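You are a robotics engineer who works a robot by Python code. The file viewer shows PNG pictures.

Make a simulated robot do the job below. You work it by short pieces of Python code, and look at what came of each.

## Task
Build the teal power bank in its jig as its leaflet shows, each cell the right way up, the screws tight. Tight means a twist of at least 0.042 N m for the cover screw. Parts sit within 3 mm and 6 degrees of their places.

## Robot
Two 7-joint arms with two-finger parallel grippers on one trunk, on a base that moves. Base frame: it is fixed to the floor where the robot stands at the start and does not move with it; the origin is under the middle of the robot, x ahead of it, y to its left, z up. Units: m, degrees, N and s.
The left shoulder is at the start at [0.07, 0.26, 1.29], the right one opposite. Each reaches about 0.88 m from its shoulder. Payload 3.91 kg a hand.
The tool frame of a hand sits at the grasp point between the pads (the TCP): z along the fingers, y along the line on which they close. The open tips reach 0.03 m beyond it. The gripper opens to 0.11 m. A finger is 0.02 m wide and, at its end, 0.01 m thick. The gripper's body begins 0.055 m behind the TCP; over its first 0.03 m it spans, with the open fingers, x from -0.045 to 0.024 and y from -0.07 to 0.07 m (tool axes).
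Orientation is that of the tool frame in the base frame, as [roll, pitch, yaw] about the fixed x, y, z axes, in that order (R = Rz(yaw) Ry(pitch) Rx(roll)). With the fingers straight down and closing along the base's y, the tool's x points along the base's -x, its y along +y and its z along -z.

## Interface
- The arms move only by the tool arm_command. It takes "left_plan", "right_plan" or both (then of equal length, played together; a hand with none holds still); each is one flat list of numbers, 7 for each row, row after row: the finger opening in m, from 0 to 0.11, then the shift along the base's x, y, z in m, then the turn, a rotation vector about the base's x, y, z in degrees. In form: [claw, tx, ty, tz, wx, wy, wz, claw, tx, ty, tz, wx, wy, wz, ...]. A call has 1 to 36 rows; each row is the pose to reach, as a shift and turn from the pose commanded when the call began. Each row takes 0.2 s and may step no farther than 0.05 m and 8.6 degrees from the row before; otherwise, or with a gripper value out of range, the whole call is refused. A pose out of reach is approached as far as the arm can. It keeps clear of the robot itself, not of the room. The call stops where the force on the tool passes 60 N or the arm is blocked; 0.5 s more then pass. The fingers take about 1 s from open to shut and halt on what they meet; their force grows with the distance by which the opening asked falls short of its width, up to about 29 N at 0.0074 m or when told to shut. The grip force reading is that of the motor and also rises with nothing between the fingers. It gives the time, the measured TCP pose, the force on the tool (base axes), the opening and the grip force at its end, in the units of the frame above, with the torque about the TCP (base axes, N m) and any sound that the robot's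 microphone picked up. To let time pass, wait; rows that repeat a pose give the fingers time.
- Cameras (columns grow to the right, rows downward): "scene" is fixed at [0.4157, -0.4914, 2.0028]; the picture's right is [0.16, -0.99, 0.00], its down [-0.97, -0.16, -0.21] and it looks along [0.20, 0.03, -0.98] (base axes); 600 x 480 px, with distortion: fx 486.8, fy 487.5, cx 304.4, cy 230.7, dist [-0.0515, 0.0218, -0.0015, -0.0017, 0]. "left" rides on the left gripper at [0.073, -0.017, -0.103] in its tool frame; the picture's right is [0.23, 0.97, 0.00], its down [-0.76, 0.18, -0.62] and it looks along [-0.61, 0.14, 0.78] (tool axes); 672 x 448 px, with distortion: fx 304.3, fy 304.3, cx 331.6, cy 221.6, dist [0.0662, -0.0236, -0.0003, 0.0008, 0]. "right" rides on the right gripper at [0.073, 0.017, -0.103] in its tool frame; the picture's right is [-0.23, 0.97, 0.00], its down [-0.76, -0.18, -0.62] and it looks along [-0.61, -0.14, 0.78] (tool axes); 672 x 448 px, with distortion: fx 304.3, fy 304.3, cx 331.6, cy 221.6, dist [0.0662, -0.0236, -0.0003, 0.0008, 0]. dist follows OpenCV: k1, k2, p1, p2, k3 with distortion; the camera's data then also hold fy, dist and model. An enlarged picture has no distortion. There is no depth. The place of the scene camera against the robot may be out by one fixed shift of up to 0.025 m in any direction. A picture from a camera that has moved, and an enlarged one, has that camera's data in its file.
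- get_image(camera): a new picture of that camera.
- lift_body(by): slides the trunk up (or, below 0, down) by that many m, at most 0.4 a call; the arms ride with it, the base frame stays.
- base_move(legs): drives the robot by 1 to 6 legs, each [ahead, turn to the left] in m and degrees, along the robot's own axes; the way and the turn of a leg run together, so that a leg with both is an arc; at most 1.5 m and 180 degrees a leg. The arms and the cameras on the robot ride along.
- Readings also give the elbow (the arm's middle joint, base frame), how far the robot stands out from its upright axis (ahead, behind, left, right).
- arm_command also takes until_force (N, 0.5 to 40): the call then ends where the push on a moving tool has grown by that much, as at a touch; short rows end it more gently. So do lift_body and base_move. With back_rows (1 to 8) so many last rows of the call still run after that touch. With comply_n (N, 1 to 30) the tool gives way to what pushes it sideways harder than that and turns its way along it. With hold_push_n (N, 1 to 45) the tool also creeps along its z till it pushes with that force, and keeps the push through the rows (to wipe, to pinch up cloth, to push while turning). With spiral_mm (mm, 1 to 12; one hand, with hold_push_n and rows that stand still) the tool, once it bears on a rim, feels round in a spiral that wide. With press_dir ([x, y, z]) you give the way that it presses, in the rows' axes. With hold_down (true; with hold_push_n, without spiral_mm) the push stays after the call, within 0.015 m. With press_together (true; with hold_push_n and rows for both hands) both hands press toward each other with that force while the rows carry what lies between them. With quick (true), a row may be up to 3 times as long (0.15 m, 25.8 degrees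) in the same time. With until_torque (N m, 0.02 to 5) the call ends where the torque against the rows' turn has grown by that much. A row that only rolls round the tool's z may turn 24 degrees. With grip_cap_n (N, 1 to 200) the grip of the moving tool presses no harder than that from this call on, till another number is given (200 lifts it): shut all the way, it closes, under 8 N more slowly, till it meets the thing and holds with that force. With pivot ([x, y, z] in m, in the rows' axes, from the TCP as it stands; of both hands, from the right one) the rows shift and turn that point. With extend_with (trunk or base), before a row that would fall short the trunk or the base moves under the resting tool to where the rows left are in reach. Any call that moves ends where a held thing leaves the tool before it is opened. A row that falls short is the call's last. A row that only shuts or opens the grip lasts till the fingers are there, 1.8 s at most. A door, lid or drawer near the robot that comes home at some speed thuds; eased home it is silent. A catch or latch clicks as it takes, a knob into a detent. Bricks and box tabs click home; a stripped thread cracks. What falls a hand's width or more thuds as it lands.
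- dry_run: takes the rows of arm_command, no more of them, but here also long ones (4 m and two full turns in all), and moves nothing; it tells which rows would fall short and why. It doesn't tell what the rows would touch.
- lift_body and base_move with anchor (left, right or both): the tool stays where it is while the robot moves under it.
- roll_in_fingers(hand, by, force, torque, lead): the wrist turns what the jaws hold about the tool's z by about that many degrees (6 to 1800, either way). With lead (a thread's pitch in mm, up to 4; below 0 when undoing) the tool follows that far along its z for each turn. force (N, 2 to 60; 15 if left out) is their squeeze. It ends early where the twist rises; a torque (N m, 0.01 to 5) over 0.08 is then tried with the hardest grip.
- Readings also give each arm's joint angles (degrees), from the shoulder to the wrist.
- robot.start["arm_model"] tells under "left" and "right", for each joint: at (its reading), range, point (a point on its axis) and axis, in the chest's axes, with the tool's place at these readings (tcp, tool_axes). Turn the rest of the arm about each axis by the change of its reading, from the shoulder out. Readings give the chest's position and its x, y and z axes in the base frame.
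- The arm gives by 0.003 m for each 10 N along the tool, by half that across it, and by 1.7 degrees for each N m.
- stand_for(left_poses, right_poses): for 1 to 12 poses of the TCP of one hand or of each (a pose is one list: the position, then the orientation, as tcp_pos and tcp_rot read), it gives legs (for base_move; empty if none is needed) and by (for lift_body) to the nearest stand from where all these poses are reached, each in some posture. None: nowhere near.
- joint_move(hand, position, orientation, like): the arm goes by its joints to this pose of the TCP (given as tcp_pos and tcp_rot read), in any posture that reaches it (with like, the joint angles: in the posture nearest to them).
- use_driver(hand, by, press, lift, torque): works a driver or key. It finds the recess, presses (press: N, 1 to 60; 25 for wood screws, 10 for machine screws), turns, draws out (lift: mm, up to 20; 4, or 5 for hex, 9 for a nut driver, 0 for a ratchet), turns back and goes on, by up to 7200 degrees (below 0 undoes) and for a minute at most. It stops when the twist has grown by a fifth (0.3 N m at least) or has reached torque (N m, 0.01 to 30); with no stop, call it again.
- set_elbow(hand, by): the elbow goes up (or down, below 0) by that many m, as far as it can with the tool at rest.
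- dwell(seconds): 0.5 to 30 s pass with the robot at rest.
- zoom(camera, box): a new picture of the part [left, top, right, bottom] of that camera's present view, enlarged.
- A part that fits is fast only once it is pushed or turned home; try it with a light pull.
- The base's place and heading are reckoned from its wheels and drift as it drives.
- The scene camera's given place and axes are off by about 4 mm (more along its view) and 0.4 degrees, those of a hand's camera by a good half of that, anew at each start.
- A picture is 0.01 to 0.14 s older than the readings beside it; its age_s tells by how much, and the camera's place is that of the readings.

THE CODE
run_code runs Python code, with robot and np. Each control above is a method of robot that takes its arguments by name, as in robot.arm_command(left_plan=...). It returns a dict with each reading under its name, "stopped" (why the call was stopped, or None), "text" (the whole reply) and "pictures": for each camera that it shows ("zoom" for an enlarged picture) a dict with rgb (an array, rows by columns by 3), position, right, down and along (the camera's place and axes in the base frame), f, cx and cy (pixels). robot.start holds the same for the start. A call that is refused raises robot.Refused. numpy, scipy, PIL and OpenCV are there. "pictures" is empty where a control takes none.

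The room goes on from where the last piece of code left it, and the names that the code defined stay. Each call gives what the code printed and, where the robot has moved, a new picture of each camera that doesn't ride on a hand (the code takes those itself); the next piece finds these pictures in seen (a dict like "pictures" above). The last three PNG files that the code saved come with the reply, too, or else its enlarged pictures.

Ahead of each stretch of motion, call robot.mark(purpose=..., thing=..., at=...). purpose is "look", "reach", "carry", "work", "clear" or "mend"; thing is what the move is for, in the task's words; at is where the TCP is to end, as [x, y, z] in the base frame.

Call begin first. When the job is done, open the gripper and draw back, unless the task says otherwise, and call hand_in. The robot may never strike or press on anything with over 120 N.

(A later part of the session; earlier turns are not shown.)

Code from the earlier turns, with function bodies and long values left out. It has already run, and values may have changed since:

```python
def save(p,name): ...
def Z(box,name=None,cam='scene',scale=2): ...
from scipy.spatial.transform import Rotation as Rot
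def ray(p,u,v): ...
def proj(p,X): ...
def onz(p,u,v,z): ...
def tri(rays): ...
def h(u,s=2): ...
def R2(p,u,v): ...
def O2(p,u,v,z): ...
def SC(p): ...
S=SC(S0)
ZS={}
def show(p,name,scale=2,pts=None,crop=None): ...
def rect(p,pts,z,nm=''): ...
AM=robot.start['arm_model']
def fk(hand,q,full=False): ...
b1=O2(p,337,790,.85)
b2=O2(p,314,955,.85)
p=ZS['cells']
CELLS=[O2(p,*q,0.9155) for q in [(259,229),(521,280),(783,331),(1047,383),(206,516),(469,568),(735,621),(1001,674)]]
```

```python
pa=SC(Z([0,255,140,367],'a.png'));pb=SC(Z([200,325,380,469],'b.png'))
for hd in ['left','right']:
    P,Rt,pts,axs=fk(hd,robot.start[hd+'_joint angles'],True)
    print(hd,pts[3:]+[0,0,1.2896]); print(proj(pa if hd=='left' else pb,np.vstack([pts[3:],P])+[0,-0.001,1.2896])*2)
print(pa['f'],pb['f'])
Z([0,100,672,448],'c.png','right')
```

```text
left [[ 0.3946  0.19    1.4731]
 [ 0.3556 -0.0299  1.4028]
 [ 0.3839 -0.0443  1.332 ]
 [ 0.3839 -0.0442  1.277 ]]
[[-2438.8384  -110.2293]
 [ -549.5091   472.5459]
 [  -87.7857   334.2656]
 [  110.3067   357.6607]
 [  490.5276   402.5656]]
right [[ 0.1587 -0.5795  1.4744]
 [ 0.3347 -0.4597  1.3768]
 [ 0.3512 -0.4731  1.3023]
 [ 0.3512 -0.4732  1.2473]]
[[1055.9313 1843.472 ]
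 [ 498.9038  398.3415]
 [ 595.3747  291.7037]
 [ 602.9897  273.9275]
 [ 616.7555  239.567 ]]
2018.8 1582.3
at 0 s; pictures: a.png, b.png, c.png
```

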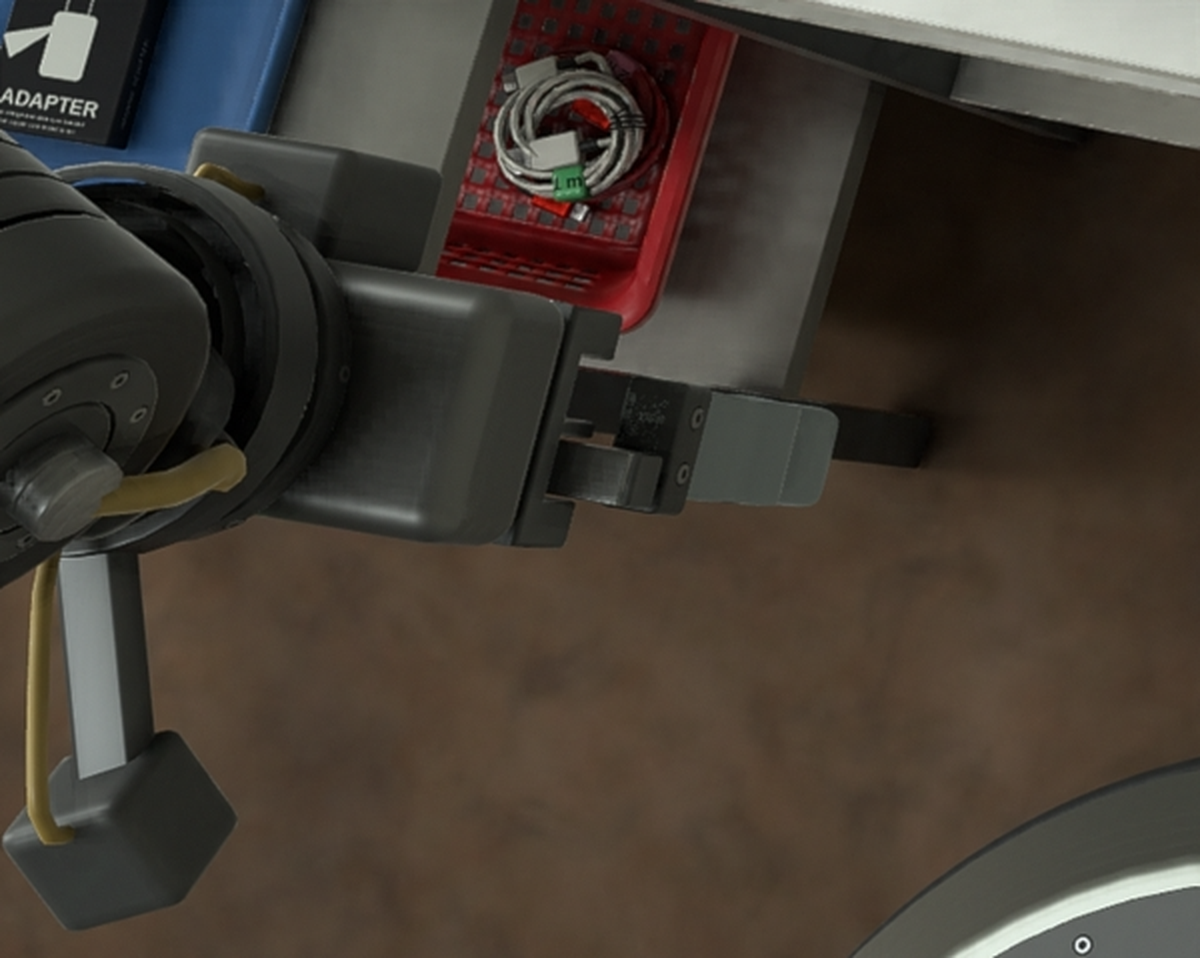

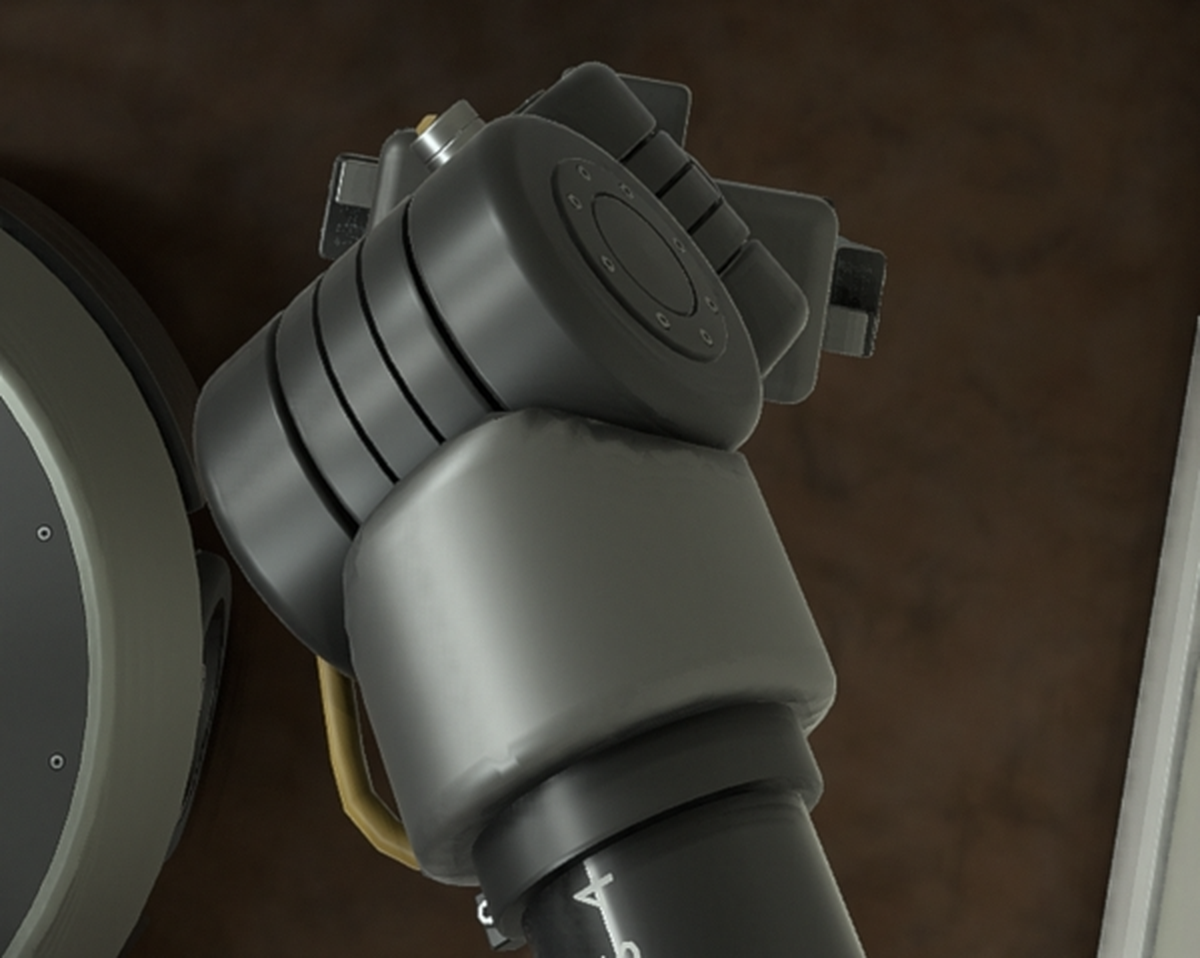

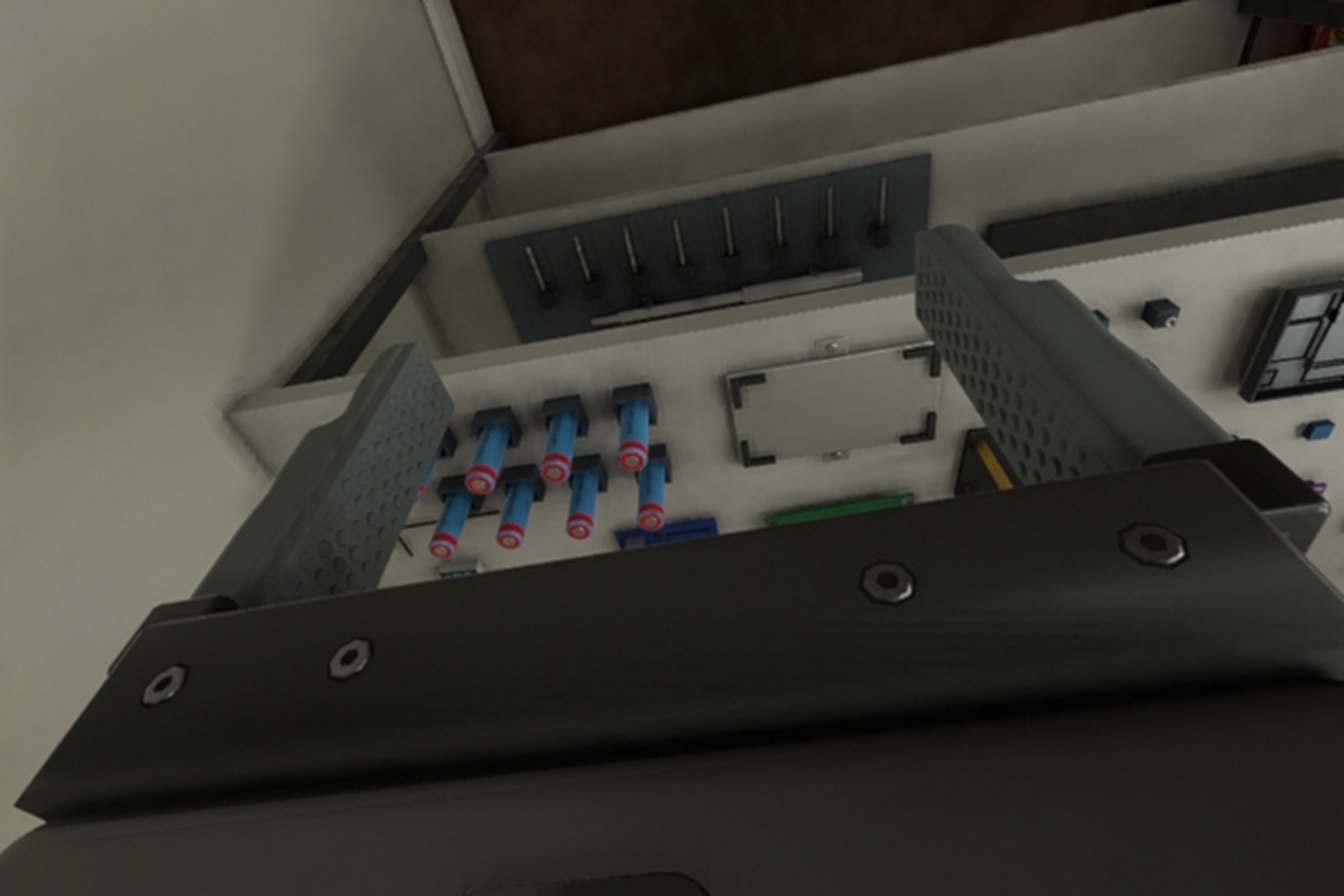

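```python
import time
ZP={hd:fk(hd,[0]*7,True) for hd in ['left','right']}
def _rod(a,th):
    K=np.array([[0,-a[2],a[1]],[a[2],0,-a[0]],[-a[1],a[0],0]]);return np.eye(3)+np.sin(th)*K+(1-np.cos(th))*K@K
def fkq(hand,q):
    P0,R0,pp,aa=ZP[hand];R=np.eye(3);t=np.zeros(3);pts=np.zeros((7,3));axs=np.zeros((7,3))
    for i in range(7):
        pts[i]=R@pp[i]+t;axs[i]=R@aa[i];Ri=_rod(aa[i],np.radians(q[i]));t=t+R@(pp[i]-Ri@pp[i]);R=R@Ri
    return R@P0+t,R@R0,pts,axs
LIM=np.array(AM['left']['range'])
def Rz(d): return Rot.from_euler('z',d,degrees=True).as_matrix()
def toolR(yaw,tilt=0):
    # yaw: direction (deg, from +x) in which the camera side (tool x) points; tilt>0: wrist leans away from the camera side (camera on top)
    R=np.array([[1,0,0],[0,-1,0],[0,0,-1.]])
    return Rz(yaw)@Rot.from_euler('y',-tilt,degrees=True).as_matrix()@R
print(toolR(180),toolR(90,45),sep='\n')
def ik(hand,P,R,q0,stand,iters=60):
    bx,by,hd,cz=stand; Rb=Rz(hd); Pc=Rb.T@(np.array(P)-[bx,by,cz]);Rc=Rb.T@R
    q=np.array(q0,float)
    for k in range(iters):
        p,r,pts,axs=fkq(hand,q)
        e=np.r_[Pc-p,0.3*Rot.from_matrix(Rc@r.T).as_rotvec()]
        if np.linalg.norm(e)<2e-5: break
        J=np.vstack([np.cross(axs,p-pts).T,0.3*axs.T])
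        for _ in range(3):
            dq=np.degrees(J.T@np.linalg.solve(J@J.T+1e-4*np.eye(6),e))
            hit=((q<=LIM[:,0]+1e-6)&(dq<0))|((q>=LIM[:,1]-1e-6)&(dq>0))
            if not hit.any(): break
            J[:,hit]=0
        dq*=min(1,20/max(1e-9,abs(dq).max()))
        q=np.clip(q+dq,LIM[:,0],LIM[:,1])
    return q,np.linalg.norm(e)
def spheres(hand,q,stand):
    bx,by,hd,cz=stand;p,r,pts,axs=fkq(hand,q);S=[]
    for s in np.linspace(0.3,1,4): S.append((pts[1]+(pts[3]-pts[1])*s,0.06))
    for s in np.linspace(0.2,0.85,5): S.append((pts[3]+(pts[4]-pts[3])*s,0.052))
    for s in (-0.018,0.018): S.append((pts[4]+axs[4]*s,0.044))
    for s in (-0.018,0.018): S.append((pts[5]+axs[5]*s,0.036))
    S.append((p-r[:,2]*0.14,0.045))
    S.append((p+r@[0.085,0.017*(1 if hand=='right' else -1),-0.112],0.028))
    for s in (-0.035,0.035): S.append((p+r@[0,s,-0.085],0.032))
    C=np.array([s[0] for s in S])@Rz(hd).T+[bx,by,cz]
    return C,np.array([s[1] for s in S])
def clear(hand,q,stand,detail=False):
    C,r=spheres(hand,q,stand)
    xs=C[:,0]-0.029*(C[:,1]+0.84)  # bench-aligned x
    dx=np.maximum(0.783-xs,0);dz=np.maximum(1.10-C[:,2],0)
    shelf=np.hypot(dx,dz)-r; back=0.93-xs-r; wall=C[:,1]+0.825+0.029*(C[:,0]-0.3)-r
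    bench=np.hypot(np.maximum(0.475-xs,0),np.maximum(C[:,2]-0.87,0))-r
    d=dict(shelf=shelf.min(),back=back.min(),wall=wall.min(),bench=bench.min())
    return {k:round(float(v),3) for k,v in d.items()} if detail else min(d.values())
rng=np.random.default_rng(0)
def sols(hand,P,R,stand,n=14):
    out=[]
    for k in range(n):
        q0=LIM[:,0]+(LIM[:,1]-LIM[:,0])*rng.uniform(.15,.85,7)
        q,e=ik(hand,P,R,q0,stand)
        if e<1e-3: out.append((q,float(np.minimum(q-LIM[:,0],LIM[:,1]-q).min()),clear(hand,q,stand)))
    return out
def best(hand,P,R,stand,n=14):
    s=sols(hand,P,R,stand,n)
    if not s: return None
    return max(s,key=lambda a:min(a[1]/400,a[2]))
t=time.time()
for stand in [(0.16,-0.15,-10,1.15),(0.16,-0.15,-20,1.15),(0.16,-0.15,-20,1.05)]:
    print(stand)
    for nm,hd,P,R in [('holder','left',[0.882,-0.075,0.885],toolR(-90,55)),('holder','left',[0.882,-0.075,0.885],toolR(-90,65)),('shell','left',[0.821,-0.23,0.925],toolR(-94,65)),('ljig','left',[0.575,-0.44,0.95],toolR(-90)),('ljig','left',[0.575,-0.44,0.95],toolR(180)),
        ('ljigT','left',[0.565,-0.39,0.97],toolR(-92,60)),('red','right',[0.78,-0.42,0.88],toolR(84,50)),('cover','right',[0.755,-0.585,0.88],toolR(77,40)),('disp','right',[0.67,-0.73,0.885],toolR(85)),('green','right',[0.687,-0.406,0.885],toolR(91))]:
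        b=best(hd,P,R,stand); print('  ',nm,None if b is None else (b[0].round(),round(b[1]),clear(hd,b[0],stand,True)))
print(time.time()-t)
```

```text
[[-1.  0.  0.]
 [ 0.  1.  0.]
 [ 0.  0. -1.]]
[[ 0.      1.      0.    ]
 [ 0.7071 -0.      0.7071]
 [ 0.7071  0.     -0.7071]]
(0.16, -0.15, -10, 1.15)
   holder (array([  63.,  -14.,   68.,   58.,  -23., -114.,   96.]), 1, {'shelf': 0.053, 'back': 0.005, 'wall': 0.743, 'bench': 0.032})
   holder (array([  86.,   31., -128.,   55.,   20.,   51.,  -91.]), 19, {'shelf': 0.038, 'back': 0.005, 'wall': 0.805, 'bench': 0.019})
   shell (array([  92.,   23., -123.,   71.,    8.,   35.,  -93.]), 24, {'shelf': 0.009, 'back': 0.057, 'wall': 0.647, 'bench': 0.059})
   ljig None
   ljig None
   ljigT (array([ 79.,  10., -85., 110., -35., -20., -89.]), 33, {'shelf': 0.104, 'back': 0.25, 'wall': 0.469, 'bench': 0.11})
   red (array([  92.,   27., -120.,   63.,  -21.,   51., -121.]), 27, {'shelf': 0.036, 'back': 0.1, 'wall': 0.144, 'bench': 0.033})
   cover (array([  94.,   36., -120.,   53.,  -44.,   54., -141.]), 27, {'shelf': 0.044, 'back': 0.127, 'wall': 0.088, 'bench': 0.043})
   disp (array([ 96.,   3., 106.,  59.,  80.,  14., -67.]), 4, {'shelf': 0.073, 'back': 0.196, 'wall': 0.05, 'bench': 0.068})
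   green (array([  94.,   19.,  -98.,   86.,  -84.,    5., -124.]), 0, {'shelf': 0.055, 'back': 0.189, 'wall': 0.194, 'bench': 0.068})
(0.16, -0.15, -20, 1.15)
   holder (array([  59.,   38.,  -30.,   54.,  -84.,    8., -158.]), 0, {'shelf': -0.003, 'back': 0.005, 'wall': 0.782, 'bench': 0.032})
   holder (array([  64.,   48.,  -63.,   64.,  -52.,   37., -142.]), 30, {'shelf': 0.02, 'back': 0.005, 'wall': 0.805, 'bench': 0.019})
   shell (array([  70.,   41.,  -73.,   82.,  -38.,   23., -121.]), 46, {'shelf': 0.001, 'back': 0.057, 'wall': 0.647, 'bench': 0.059})
   ljig (array([ 109.,  -22., -108.,   66.,  -74.,   27.,  -71.]), 1, {'shelf': 0.164, 'back': 0.3, 'wall': 0.28, 'bench': 0.133})
   ljig (array([ 104.,  -22.,  -99.,   61.,  -84.,   18., -167.]), 0, {'shelf': 0.174, 'back': 0.321, 'wall': 0.326, 'bench': 0.133})
   ljigT (array([ 68.,  19., -69., 119., -49., -29., -87.]), 25, {'shelf': 0.097, 'back': 0.224, 'wall': 0.469, 'bench': 0.094})
   red (array([  90.,    8., -132.,   44.,   -0.,   63., -105.]), 15, {'shelf': 0.051, 'back': 0.1, 'wall': 0.194, 'bench': 0.033})
   cover (array([  88.,    9., -131.,   18.,  -46.,   76., -147.]), 16, {'shelf': 0.045, 'back': 0.127, 'wall': 0.093, 'bench': 0.043})
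   disp (array([ 93.,   3., 110.,  27.,  84.,  20., -45.]), 0, {'shelf': 0.071, 'back': 0.196, 'wall': 0.033, 'bench': 0.068})
   green (array([ 115.,   -7., -145.,   82.,  -34.,   32., -108.]), 2, {'shelf': 0.071, 'back': 0.189, 'wall': 0.292, 'bench': 0.068})
(0.16, -0.15, -20, 1.05)
   holder (array([ 114.,   46., -146.,   79.,    8.,   43.,  -91.]), 1, {'shelf': 0.003, 'back': 0.005, 'wall': 0.782, 'bench': 0.032})
   holder (array([ 108.,   49., -144.,   77.,   22.,   44.,  -86.]), 3, {'shelf': 0.034, 'back': 0.005, 'wall': 0.805, 'bench': 0.019})
   shell (array([  88.,   44.,  -87.,   88.,  -30.,   26., -106.]), 54, {'shelf': 0.01, 'back': 0.057, 'wall': 0.647, 'bench': 0.059})
   ljig None
   ljig (array([ 123.,  -23., -111.,   63.,  -73.,   42., -163.]), 0, {'shelf': 0.175, 'back': 0.322, 'wall': 0.327, 'bench': 0.133})
   ljigT (array([ 88.,  19., -73., 121., -51., -21., -69.]), 23, {'shelf': 0.067, 'back': 0.203, 'wall': 0.469, 'bench': 0.11})
   red (array([ 101.,   11., -129.,   52.,   -5.,   64., -102.]), 18, {'shelf': 0.051, 'back': 0.1, 'wall': 0.179, 'bench': 0.033})
   cover (array([ 101.,   14., -130.,   32.,  -48.,   74., -141.]), 17, {'shelf': 0.044, 'back': 0.127, 'wall': 0.092, 'bench': 0.043})
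   disp (array([110.,   3., 134.,  44.,  71.,  46., -62.]), 13, {'shelf': 0.076, 'back': 0.196, 'wall': 0.033, 'bench': 0.068})
   green (array([ 113.,    2., -114.,   74.,  -74.,   28., -129.]), 10, {'shelf': 0.065, 'back': 0.189, 'wall': 0.246, 'bench': 0.068})
4.485986709594727
at 0 s; pictures: none, as the robot has not moved
```

```python
poses=[('holder','left',[0.882,-0.075,0.885],toolR(-90,60)),('ljigR','left',[0.575,-0.44,0.95],toolR(-92)),('ljigR2','left',[0.575,-0.44,0.95],toolR(88)),
 ('red','right',[0.78,-0.42,0.88],toolR(84,50)),('cover','right',[0.755,-0.585,0.88],toolR(77,40)),('disp','right',[0.67,-0.73,0.885],toolR(85)),('green','right',[0.687,-0.406,0.885],toolR(91)),('cell8','right',[0.524,-0.687,0.93],toolR(90))]
t=time.time()
for st in [(0.18,-0.15,-10),(0.18,-0.15,-20),(0.18,-0.22,-5),(0.18,-0.22,-15)]:
    print(st)
    for nm,hd,P,R in poses:
        s=''
        for cz in [1.15,1.25,1.33,1.41]:
            b=best(hd,P,R,st+(cz,),8); s+='   %.2f: '%cz+('   -     ' if b is None else '%3d %.3f'%(b[1],b[2]))
        print('  %-7s'%nm,s)
print(time.time()-t)
```

```text
(0.18, -0.15, -10)
  holder     1.15:  30 0.005   1.25:  13 0.005   1.33:  21 0.005   1.41:    -     
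  ljigR      1.15:    -        1.25:    -        1.33:    -        1.41:    -     
  ljigR2     1.15:    -        1.25:    -        1.33:    -        1.41:    -     
  red        1.15:  38 0.023   1.25:  18 0.033   1.33:  16 0.033   1.41:    -     
  cover      1.15:  29 0.043   1.25:  18 0.037   1.33:  22 0.043   1.41:    -     
  disp       1.15:   5 0.052   1.25:   0 0.052   1.33:  20 0.052   1.41:  29 0.061
  green      1.15:   0 0.054   1.25:   0 0.039   1.33:   8 0.038   1.41:  16 0.060
  cell8      1.15:   0 0.007   1.25:  11 0.093   1.33:   3 0.091   1.41:  18 0.091
(0.18, -0.15, -20)
  holder     1.15:  12 0.005   1.25:  19 -0.011   1.33:  11 0.005   1.41:    -     
  ljigR      1.15:   0 0.133   1.25:   0 0.133   1.33:    -        1.41:    -     
  ljigR2     1.15:   0 0.133   1.25:   0 0.133   1.33:    -        1.41:    -     
  red        1.15:    -        1.25:  15 0.033   1.33:    -        1.41:    -     
  cover      1.15:  11 0.033   1.25:  18 0.043   1.33:    -        1.41:    -     
  disp       1.15:   1 0.043   1.25:   7 0.052   1.33:  25 0.061   1.41:  10 0.052
  green      1.15:    -        1.25:   0 0.045   1.33:  22 0.058   1.41:  19 0.057
  cell8      1.15:   6 0.047   1.25:   1 0.091   1.33:  19 0.013   1.41:   6 0.091
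(0.18, -0.22, -5)
  holder     1.15:   8 0.005   1.25:  21 0.005   1.33:    -        1.41:    -     
  ljigR      1.15:    -        1.25:    -        1.33:    -        1.41:    -     
  ljigR2     1.15:    -        1.25:    -        1.33:    -        1.41:    -     
  red        1.15:  35 0.024   1.25:  19 0.009   1.33:  16 0.033   1.41:  13 0.033
  cover      1.15:   2 0.018   1.25:  16 0.024   1.33:  12 0.030   1.41:  23 0.043
  disp       1.15:  11 0.052   1.25:   0 0.044   1.33:   6 0.053   1.41:  21 0.056
  green      1.15:    -        1.25:   2 0.038   1.33:  23 0.046   1.41:  17 0.068
  cell8      1.15:   0 0.093   1.25:   1 0.090   1.33:   0 0.090   1.41:   3 0.094
(0.18, -0.22, -15)
  holder     1.15:   9 0.005   1.25:  12 0.005   1.33:  13 0.005   1.41:    -     
  ljigR      1.15:   6 0.133   1.25:    -        1.33:   0 0.133   1.41:   0 0.133
  ljigR2     1.15:   5 0.133   1.25:   4 0.130   1.33:   2 0.133   1.41:   4 0.133
  red        1.15:  15 0.033   1.25:  26 0.032   1.33:  20 0.033   1.41:    -     
  cover      1.15:  20 0.033   1.25:   4 0.027   1.33:  10 0.032   1.41:    -     
  disp       1.15:   0 0.053   1.25:   7 0.053   1.33:   3 0.039   1.41:  26 0.053
  green      1.15:   0 0.068   1.25:   0 0.068   1.33:   6 0.068   1.41:  11 0.068
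  cell8      1.15:   0 0.092   1.25:   3 0.092   1.33:   0 0.091   1.41:   4 0.094
13.111855030059814
at 0 s; pictures: none, as the robot has not moved
```

```python
t=time.time()
for st in [(0.175,-0.15,-25),(0.175,-0.15,-35),(0.175,-0.22,-20),(0.175,-0.22,-30),(0.175,-0.30,-10),(0.175,-0.30,-20)]:
    print(st)
    for az in [-50,-65]:
      for tilt in [90,70]:
        s=''
        for cz in [1.05,1.15,1.25,1.33]:
            b=best('left',[0.524-0.015*np.cos(np.radians(az)),-0.687-0.015*np.sin(np.radians(az)),0.905],toolR(az,tilt),st+(cz,),6); s+='   %.2f: '%cz+('   -     ' if b is None else '%3d %.3f'%(b[1],b[2]))
        print('  ',az,tilt,s)
print(time.time()-t)
```

```text
(0.175, -0.15, -25)
   -50 90    1.05:    -        1.15:    -        1.25:    -        1.33:    -     
   -50 70    1.05:    -        1.15:    -        1.25:    -        1.33:    -     
   -65 90    1.05:   0 -0.014   1.15:    -        1.25:    -        1.33:    -     
   -65 70    1.05:   1 0.032   1.15:   1 0.032   1.25:    -        1.33:    -     
(0.175, -0.15, -35)
   -50 90    1.05:   0 0.003   1.15:    -        1.25:    -        1.33:    -     
   -50 70    1.05:   5 0.005   1.15:   3 0.027   1.25:   2 0.032   1.33:    -     
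   -65 90    1.05:   0 -0.057   1.15:   1 -0.002   1.25:   0 -0.002   1.33:    -     
   -65 70    1.05:  12 0.028   1.15:   2 0.032   1.25:   3 0.032   1.33:   5 0.032
(0.175, -0.22, -20)
   -50 90    1.05:    -        1.15:    -        1.25:    -        1.33:    -     
   -50 70    1.05:    -        1.15:    -        1.25:    -        1.33:    -     
   -65 90    1.05:   0 -0.002   1.15:   0 -0.002   1.25:   2 -0.002   1.33:    -     
   -65 70    1.05:   5 0.032   1.15:   0 0.032   1.25:   5 0.032   1.33:   2 0.032
(0.175, -0.22, -30)
   -50 90    1.05:   0 0.003   1.15:   0 -0.025   1.25:   1 0.003   1.33:    -     
   -50 70    1.05:   1 0.032   1.15:   8 0.032   1.25:   0 0.032   1.33:   1 0.032
   -65 90    1.05:   0 -0.002   1.15:   0 -0.008   1.25:   0 -0.002   1.33:   4 -0.002
   -65 70    1.05:  13 0.032   1.15:  14 0.032   1.25:   4 0.010   1.33:  11 0.032
(0.175, -0.3, -10)
   -50 90    1.05:    -        1.15:   0 0.003   1.25:   0 0.003   1.33:    -     
   -50 70    1.05:   0 -0.015   1.15:   0 0.032   1.25:   1 0.032   1.33:   1 0.032
   -65 90    1.05:   0 -0.027   1.15:   0 -0.002   1.25:   4 -0.002   1.33:   3 -0.002
   -65 70    1.05:   4 0.032   1.15:   3 0.032   1.25:  10 0.031   1.33:   7 0.032
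(0.175, -0.3, -20)
   -50 90    1.05:   1 0.003   1.15:   0 0.003   1.25:   7 0.003   1.33:   3 0.003
   -50 70    1.05:   4 -0.002   1.15:   4 0.032   1.25:   2 0.032   1.33:   8 0.032
   -65 90    1.05:  13 -0.052   1.15:   0 -0.002   1.25:   2 -0.002   1.33:  13 -0.002
   -65 70    1.05:  13 0.024   1.15:  13 0.032   1.25:   1 0.016   1.33:  15 0.032
11.751828670501709
at 0 s; pictures: none, as the robot has not moved
```

```python
r=robot.dry_run(right_plan=[0.08,0.15,0.1,0.0,0,0,-90]); print(r)
def eul(R): return list(Rot.from_matrix(R).as_euler('xyz',degrees=True))
r=robot.stand_for(left_poses=[[0.575,-0.44,0.95]+eul(toolR(-92)),[0.882,-0.075,0.885]+eul(toolR(-90,60))],right_poses=[[0.78,-0.42,0.88]+eul(toolR(84,50)),[0.524,-0.687,0.93]+eul(toolR(90))]); print(r)
```

```text
{'stopped': None, 'text': 'right hand would fall short: row 1 (row 1: joint 7 at its end (1 is at the shoulder); short by 0.124 m and 62.0 degrees; another posture of the arm reaches the last pose; with extend_with the robot looks for a place from which the rows are in reach)', 'right hand would fall short': 'row 1 (row 1: joint 7 at its end (1 is at the shoulder); short by 0.124 m and 62.0 degrees; another posture of the arm reaches the last pose; with extend_with the robot looks for a place from which the rows are in reach)', 'pictures': {}}
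{'stopped': None, 'text': 'legs: [[0.0, -56.3], [0.2704, 0.0], [0.0, 41.3]]\nby: -0.3', 'legs': [[0.0, -56.3], [0.2704, 0.0], [0.0, 41.3]], 'by': -0.3, 'pictures': {}}
at 0 s; pictures: scene
```

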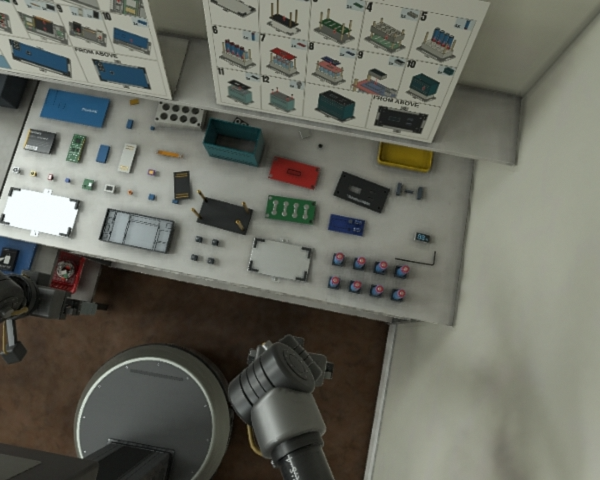

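```python
def family(hand,P,R,stand,q0,step=4,n=60):
    # walk the self-motion both ways
    q,e=ik(hand,P,R,q0,stand)
    if e>1e-3: return []
    out=[q]
    for sg in (1,-1):
        qq=q.copy();prev=None
        for k in range(n):
            p,r,pts,axs=fkq(hand,qq);J=np.vstack([np.cross(axs,p-pts).T,axs.T]);nv=np.linalg.svd(J)[2][-1]
            if prev is None: nv=nv*sg*np.sign(nv[2] if abs(nv[2])>1e-3 else 1)
            elif nv@prev<0: nv=-nv
            prev=nv;qn=qq+nv*step
            if (qn<LIM[:,0]).any() or (qn>LIM[:,1]).any(): break
            qq,e=ik(hand,P,R,qn,stand,8)
            if e>1e-3: break
            out.append(qq) if sg==1 else out.insert(0,qq)
    return out
def margin(q): return float(np.minimum(q-LIM[:,0],LIM[:,1]-q).min())
def best2(hand,P,R,stand):
    for q0 in ([70,20,-70,80,-40,20,-110],[95,20,-120,70,-40,30,-110],[50,10,-30,70,-30,-20,-100],[70,0,-70,80,-40,20,90]):
        f=family(hand,P,R,stand,q0,6,30)
        if f:
            q=max(f,key=lambda q:min(margin(q)/600,clear(hand,q,stand)+0.02)); return q,margin(q),clear(hand,q,stand)
poses=[('plate','right',[0.649,-0.245,0.882],toolR(84)),('screw','right',[0.535,-0.20,0.895],toolR(88)),('jigtop','right',[0.585,-0.35,0.99],toolR(88)),('green','right',[0.687,-0.406,0.885],toolR(91)),('cell8','right',[0.524,-0.687,0.93],toolR(90)),('disp','right',[0.67,-0.73,0.885],toolR(85)),
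 ('hoR','right',[0.54,-0.46,1.07],toolR(88)),('hoL','left',[0.53,-0.445,1.02],toolR(-65,90)),('holder','left',[0.882,-0.075,0.885],toolR(-90,60)),('ljigT','left',[0.565,-0.39,1.05],toolR(-92,60)),
 ('red','right',[0.78,-0.42,0.88],toolR(84,50)),('cover','right',[0.755,-0.585,0.88],toolR(77,40))]
t=time.time()
for st in [(0.175,-0.12,0),(0.175,-0.15,-10),(0.175,-0.2,-3)]:
    print(st)
    for nm,hd,P,R in poses:
        s=''
        for cz in [1.15,1.25,1.33,1.41]:
            b=best2(hd,P,R,st+(cz,)); s+='   %.2f: '%cz+('   -     ' if b is None else '%3d %.3f'%(b[1],b[2]))
        print('  %-7s'%nm,s)
print(time.time()-t)
```

```text
(0.175, -0.12, 0)
  plate      1.15:  24 0.065   1.25:  24 0.065   1.33:  25 0.065   1.41:  27 0.065
  screw      1.15:  13 0.078   1.25:  20 0.078   1.33:  22 0.078   1.41:  23 0.078
  jigtop     1.15:  12 0.147   1.25:  13 0.147   1.33:  18 0.138   1.41:  22 0.129
  green      1.15:  19 0.061   1.25:  23 0.048   1.33:  25 0.043   1.41:  30 0.042
  cell8      1.15:    -        1.25:   9 0.011   1.33:  13 0.018   1.41:  12 0.034
  disp       1.15:   8 0.061   1.25:  10 0.061   1.33:  12 0.061   1.41:  13 0.061
  hoR        1.15:   8 0.127   1.25:   4 0.120   1.33:   5 0.121   1.41:  11 0.098
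  hoL        1.15:   7 0.005   1.25:  10 0.039   1.33:  11 0.085   1.41:   9 0.105
  holder     1.15:  34 0.005   1.25:    -        1.33:    -        1.41:    -     
  ljigT      1.15:  17 0.133   1.25:  17 0.139   1.33:  17 0.150   1.41:  17 0.157
  red        1.15:  30 0.027   1.25:  28 0.026   1.33:  27 0.028   1.41:  21 0.033
  cover      1.15:  26 0.043   1.25:  27 0.043   1.33:  27 0.043   1.41:    -     
(0.175, -0.15, -10)
  plate      1.15:  21 0.065   1.25:  20 0.065   1.33:  20 0.065   1.41:  19 0.065
  screw      1.15:  16 0.078   1.25:  16 0.078   1.33:  15 0.078   1.41:  17 0.078
  jigtop     1.15:  23 0.147   1.25:  24 0.147   1.33:  24 0.146   1.41:  24 0.137
  green      1.15:  22 0.068   1.25:  24 0.055   1.33:  25 0.050   1.41:  28 0.048
  cell8      1.15:  10 -0.002   1.25:  12 -0.004   1.33:  14 0.002   1.41:  17 0.013
  disp       1.15:  13 0.061   1.25:  14 0.061   1.33:  14 0.061   1.41:  12 0.061
  hoR        1.15:  16 0.121   1.25:  12 0.102   1.33:  14 0.105   1.41:  19 0.110
  hoL        1.15:  17 0.011   1.25:  20 0.058   1.33:  21 0.073   1.41:  20 0.094
  holder     1.15:  18 0.005   1.25:  15 0.005   1.33:  16 0.005   1.41:    -     
  ljigT      1.15:  30 0.084   1.25:  32 0.091   1.33:  33 0.118   1.41:  33 0.147
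  red        1.15:  31 0.031   1.25:  28 0.030   1.33:  29 0.029   1.41:    -     
  cover      1.15:  29 0.043   1.25:  27 0.043   1.33:  25 0.043   1.41:    -     
(0.175, -0.2, -3)
  plate      1.15:  22 0.065   1.25:  21 0.065   1.33:  21 0.065   1.41:  20 0.065
  screw      1.15:  16 0.078   1.25:  15 0.078   1.33:  15 0.078   1.41:  16 0.078
  jigtop     1.15:  18 0.147   1.25:  20 0.147   1.33:  23 0.134   1.41:  23 0.133
  green      1.15:  22 0.064   1.25:  24 0.050   1.33:  24 0.044   1.41:  29 0.041
  cell8      1.15:   3 -0.049   1.25:   3 -0.049   1.33:   1 -0.037   1.41:   2 -0.019
  disp       1.15:  15 0.002   1.25:  16 0.008   1.33:  20 0.021   1.41:  18 0.052
  hoR        1.15:   8 0.125   1.25:   5 0.137   1.33:   6 0.136   1.41:  12 0.093
  hoL        1.15:  19 0.027   1.25:  22 0.061   1.33:  23 0.076   1.41:  23 0.094
  holder     1.15:  41 0.005   1.25:  22 0.005   1.33:    -        1.41:    -     
  ljigT      1.15:  29 0.114   1.25:  31 0.129   1.33:  33 0.146   1.41:  33 0.153
  red        1.15:  28 0.027   1.25:  29 0.024   1.33:  27 0.026   1.41:  28 0.031
  cover      1.15:  23 0.016   1.25:  32 0.031   1.33:  31 0.043   1.41:  30 0.043
5.42811393737793
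at 0 s; pictures: none, as the robot has not moved
```

```python
ST=dict(robot.start)
def upd(r):
    for k,v in r.items():
        if k not in('pictures','text'): ST[k]=v
    return r
def pose(hd): return np.array(ST[hd+'_tcp_pos'],float),Rot.from_euler('xyz',ST[hd+'_tcp_rot'],degrees=True).as_matrix()
def stand():
    c=ST['chest position'];a=ST['chest axes'][0];return (c[0],c[1],np.degrees(np.arctan2(a[1],a[0])),c[2])
GR={'left':0.11,'right':0.11}
def rep(r,hs=('left','right')):
    print('t',r.get('time'),'stopped:',r['stopped'],'chest',np.round(stand(),3))
    for hd in hs:
        print(' ',hd,ST[hd+'_tcp_pos'],ST[hd+'_tcp_rot'],'F',ST[hd+'_ft_force'],'M',ST[hd+'_moment'],'w',ST[hd+'_width'],'g',ST[hd+'_grip_force'])
        print('     q',ST[hd+'_joint angles'],'elbow',ST[hd+'_elbow'],clear(hd,ST[hd+'_joint angles'],stand(),True))
    known=('time','left_','right_','trunk travel','robot x','stands out','chest ')
    for l in r['text'].split('\n'):
        if not l.startswith(known): print('  >',l)
def path(hd,wps,v=0.04,w=7.5,n=None,smooth=0.12,start=None):
    # wps: list of (pos,R,grip); returns dense timed list of poses
    P0,R0=pose(hd) if start is None else start
    W=[(P0,R0,GR[hd])]
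    for p,R,g in wps: W.append((W[-1][0] if p is None else np.array(p,float),W[-1][1] if R is None else R,W[-1][2] if g is None else g))
    c=[0]
    for a,b in zip(W,W[1:]):
        c.append(c[-1]+max(np.linalg.norm(b[0]-a[0])/v,np.degrees(Rot.from_matrix(b[1]@a[1].T).magnitude())/w,1e-3))
    c=np.array(c);T=c[-1]
    if n is None: n=int(np.ceil(T+min(2.0,T)))
    n=max(n,1);ta=min(2.0,n/2);vv=T/(n-ta)
    def s_of(t): return 0.5*vv*t*t/ta if t<ta else (T-0.5*vv*(n-t)**2/ta if t>n-ta else vv*(t-ta/2))
    def at(s):
        s=min(max(s,0),T);i=min(np.searchsorted(c,s,'right')-1,len(W)-2);f=(s-c[i])/(c[i+1]-c[i]);a,b=W[i],W[i+1]
        return a[0]+(b[0]-a[0])*f,Rot.from_rotvec(Rot.from_matrix(b[1]@a[1].T).as_rotvec()*f).as_matrix()@a[1],a[2]+(b[2]-a[2])*f
    out=[]
    for k in range(1,n+1):
        s=s_of(k);p,R,g=at(s);hw=min(s,T-s,0.7 if smooth else 0)
        if hw>0 and len(W)>2: p=np.mean([at(s+d)[0] for d in np.linspace(-hw,hw,7)],0)
        out.append((p,R,g))
    return out
def rows(hd,L,start=None):
    P0,R0=pose(hd) if start is None else start;o=[];prev=np.zeros(3)
    for p,R,g in L:
        rv=Rot.from_matrix(R@R0.T).as_rotvec(degrees=True)
        o+=[float(np.clip(g,0,0.11))]+[float(x) for x in p-P0]+[float(x) for x in rv]
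    return o
def go(left=None,right=None,v=0.04,w=7.5,dry=False,quiet=False,hold=0,**kw):
    D={k:x for k,x in (('left',left),('right',right)) if x is not None}
    n=max(len(path(k,x,v,w)) for k,x in D.items())
    L={k:path(k,x,v,w,n) for k,x in D.items()}
    L={k:l+[l[-1]]*hold for k,l in L.items()}
    a={k+'_plan':rows(k,l) for k,l in L.items()}
    if dry:
        r=robot.dry_run(**a);print(n,'rows:',r['text']);return r
    r=upd(robot.arm_command(**a,**kw))
    for k,l in L.items(): GR[k]=l[-1][2]
    if not quiet: rep(r,tuple(D))
    return r
def simulate(hd,L,st=None,q=None):
    st=st or stand();q=np.array(ST[hd+'_joint angles'] if q is None else q,float);mc=1;mm=99
    for p,R,g in L:
        q,e=ik(hd,p,R,q,st);mc=min(mc,clear(hd,q,st));mm=min(mm,margin(q))
    print('sim',hd,q.round(),'err %.4f min margin %.0f min clear %.3f'%(e,mm,mc),clear(hd,q,st,True));return q
LW=[([0.45,0.22,1.12],toolR(-81,55),0.08)]
go(left=LW,dry=True);simulate('left',path('left',LW))
PR=np.array([0.45,-0.14,1.10]);RR=toolR(93)
f=family('right',PR,RR,stand(),[70,20,-70,80,-40,20,-110],8)
for q in f: print(q.round(),round(margin(q)),fkq('right',q)[2][3]+[0,0,1.29])
```

```text
17 rows: every row is in reach
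sim left [  90.   68.  -93.  125.  -36.   19. -106.] err 0.0000 min margin 17 min clear 0.269 {'shelf': 0.31, 'back': 0.457, 'wall': 1.067, 'bench': 0.269}
[ 135.    6. -143.  120.  -31.   20.  -80.] 4 [ 0.3555 -0.2834  1.5393]
[ 133.    9. -139.  120.  -37.   20.  -81.] 8 [ 0.363  -0.2991  1.5282]
[ 130.   12. -134.  120.  -42.   19.  -82.] 13 [ 0.3705 -0.3135  1.5158]
[ 128.   14. -130.  120.  -48.   19.  -83.] 17 [ 0.3778 -0.3265  1.502 ]
[ 125.   16. -125.  120.  -53.   18.  -84.] 22 [ 0.3849 -0.338   1.4871]
[ 122.   17. -120.  119.  -58.   17.  -84.] 25 [ 0.3917 -0.3479  1.4713]
[ 119.   19. -115.  119.  -64.   16.  -85.] 20 [ 0.3982 -0.3563  1.4547]
[ 115.   20. -110.  119.  -69.   16.  -86.] 15 [ 0.4042 -0.3631  1.4375]
[ 112.   21. -105.  118.  -74.   15.  -86.] 10 [ 0.4099 -0.3684  1.4198]
[ 109.   22. -100.  118.  -79.   14.  -87.] 5 [ 0.4151 -0.372   1.4017]
[105.  22. -95. 118. -84.  13. -87.] 0 [ 0.4198 -0.3741  1.3832]
at 0 s; pictures: scene
```

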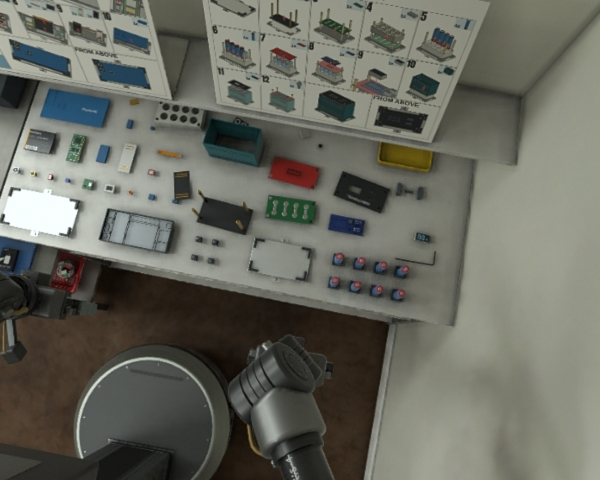

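```python
PR=np.array([0.43,-0.33,1.10]);RR=toolR(93)
f=family('right',PR,RR,stand(),[120,20,-120,120,-50,20,-110],6)
qb=max(f,key=margin);print(qb.round(),margin(qb))
robot.mark(purpose='reach',thing='base plate',at=list(PR))
r=upd(robot.joint_move(hand='right',position=list(PR),orientation=eul(RR),like=[float(x) for x in qb]));rep(r)
```

```text
[ 128.   46. -129.  126.  -67.   14. -109.] 17.28338698813326
t 5.7 stopped: None chest [-0.    -0.001  0.     1.289]
  left [0.3837, -0.0452, 1.1419] [180.0, -0.1, -179.9] F [0.1, -0.2, 0.7] M [-0.03, -0.01, 0.0] w 0.11 g 0.2
     q [120.4, -6.1, -100.4, 108.7, -66.9, 24.2, -153.0] elbow [0.3942, 0.19, 1.4745] {'shelf': 0.359, 'back': 0.506, 'wall': 0.716, 'bench': 0.343}
  right [0.4298, -0.3304, 1.1003] [-180.0, -0.4, 93.0] F [0.1, 0.3, 0.3] M [0.04, 0.03, 0.05] w 0.1099 g 0.1
     q [127.6, 46.5, -128.8, 126.4, -67.2, 14.4, -108.8] elbow [0.3013, -0.5202, 1.4423] {'shelf': 0.302, 'back': 0.449, 'wall': 0.247, 'bench': 0.284}
at 6 s; pictures: scene
```

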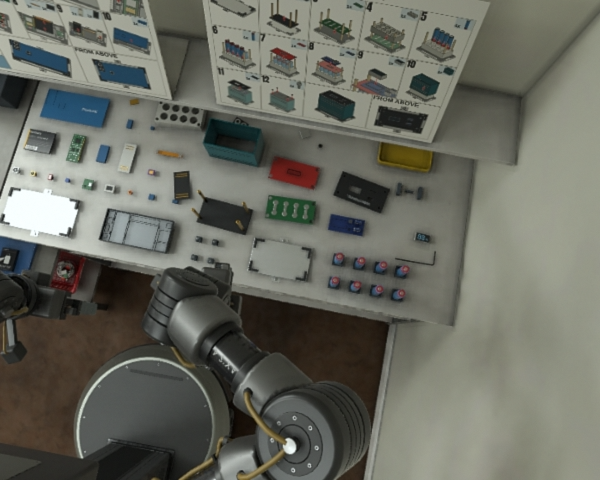

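```python
robot.mark(purpose='reach',thing='base plate',at=[0.548,-0.508,1.10])
r=upd(robot.base_move(legs=[[0,-33],[0.21,0],[0,24]]));rep(r);print(ST['robot x, y, heading'])
def grab(cam,name=None):
    p=robot.get_image(camera=cam)['pictures'][cam]
    if cam!='scene': p['tcp']=pose(cam);p['cam']=cam
    if name: show(p,name)
    return p
PL=grab('left','a.png');PRr=grab('right','b.png')
```

```text
t 10.8 stopped: None chest [ 0.173 -0.111 -9.085  1.289]
  left [0.5442, -0.2159, 1.1424] [-179.9, -0.1, 170.9] F [-0.2, -0.1, 0.7] M [0.02, 0.03, -0.01] w 0.11 g 0.1
     q [120.4, -6.1, -100.3, 108.8, -66.9, 24.2, -152.9] elbow [0.5914, 0.0123, 1.4747] {'shelf': 0.156, 'back': 0.303, 'wall': 0.55, 'bench': 0.325}
  right [0.5451, -0.505, 1.099] [179.9, 0.2, 83.9] F [1.4, 0.0, 0.5] M [-0.02, 0.02, 0.01] w 0.1099 g 0.1
     q [127.4, 46.2, -128.6, 126.4, -67.5, 14.2, -108.6] elbow [0.3902, -0.6664, 1.4457] {'shelf': 0.181, 'back': 0.328, 'wall': 0.099, 'bench': 0.283}
[0.1729, -0.1092, -9.0]
at 11 s; pictures: scene, a.png, b.png
```

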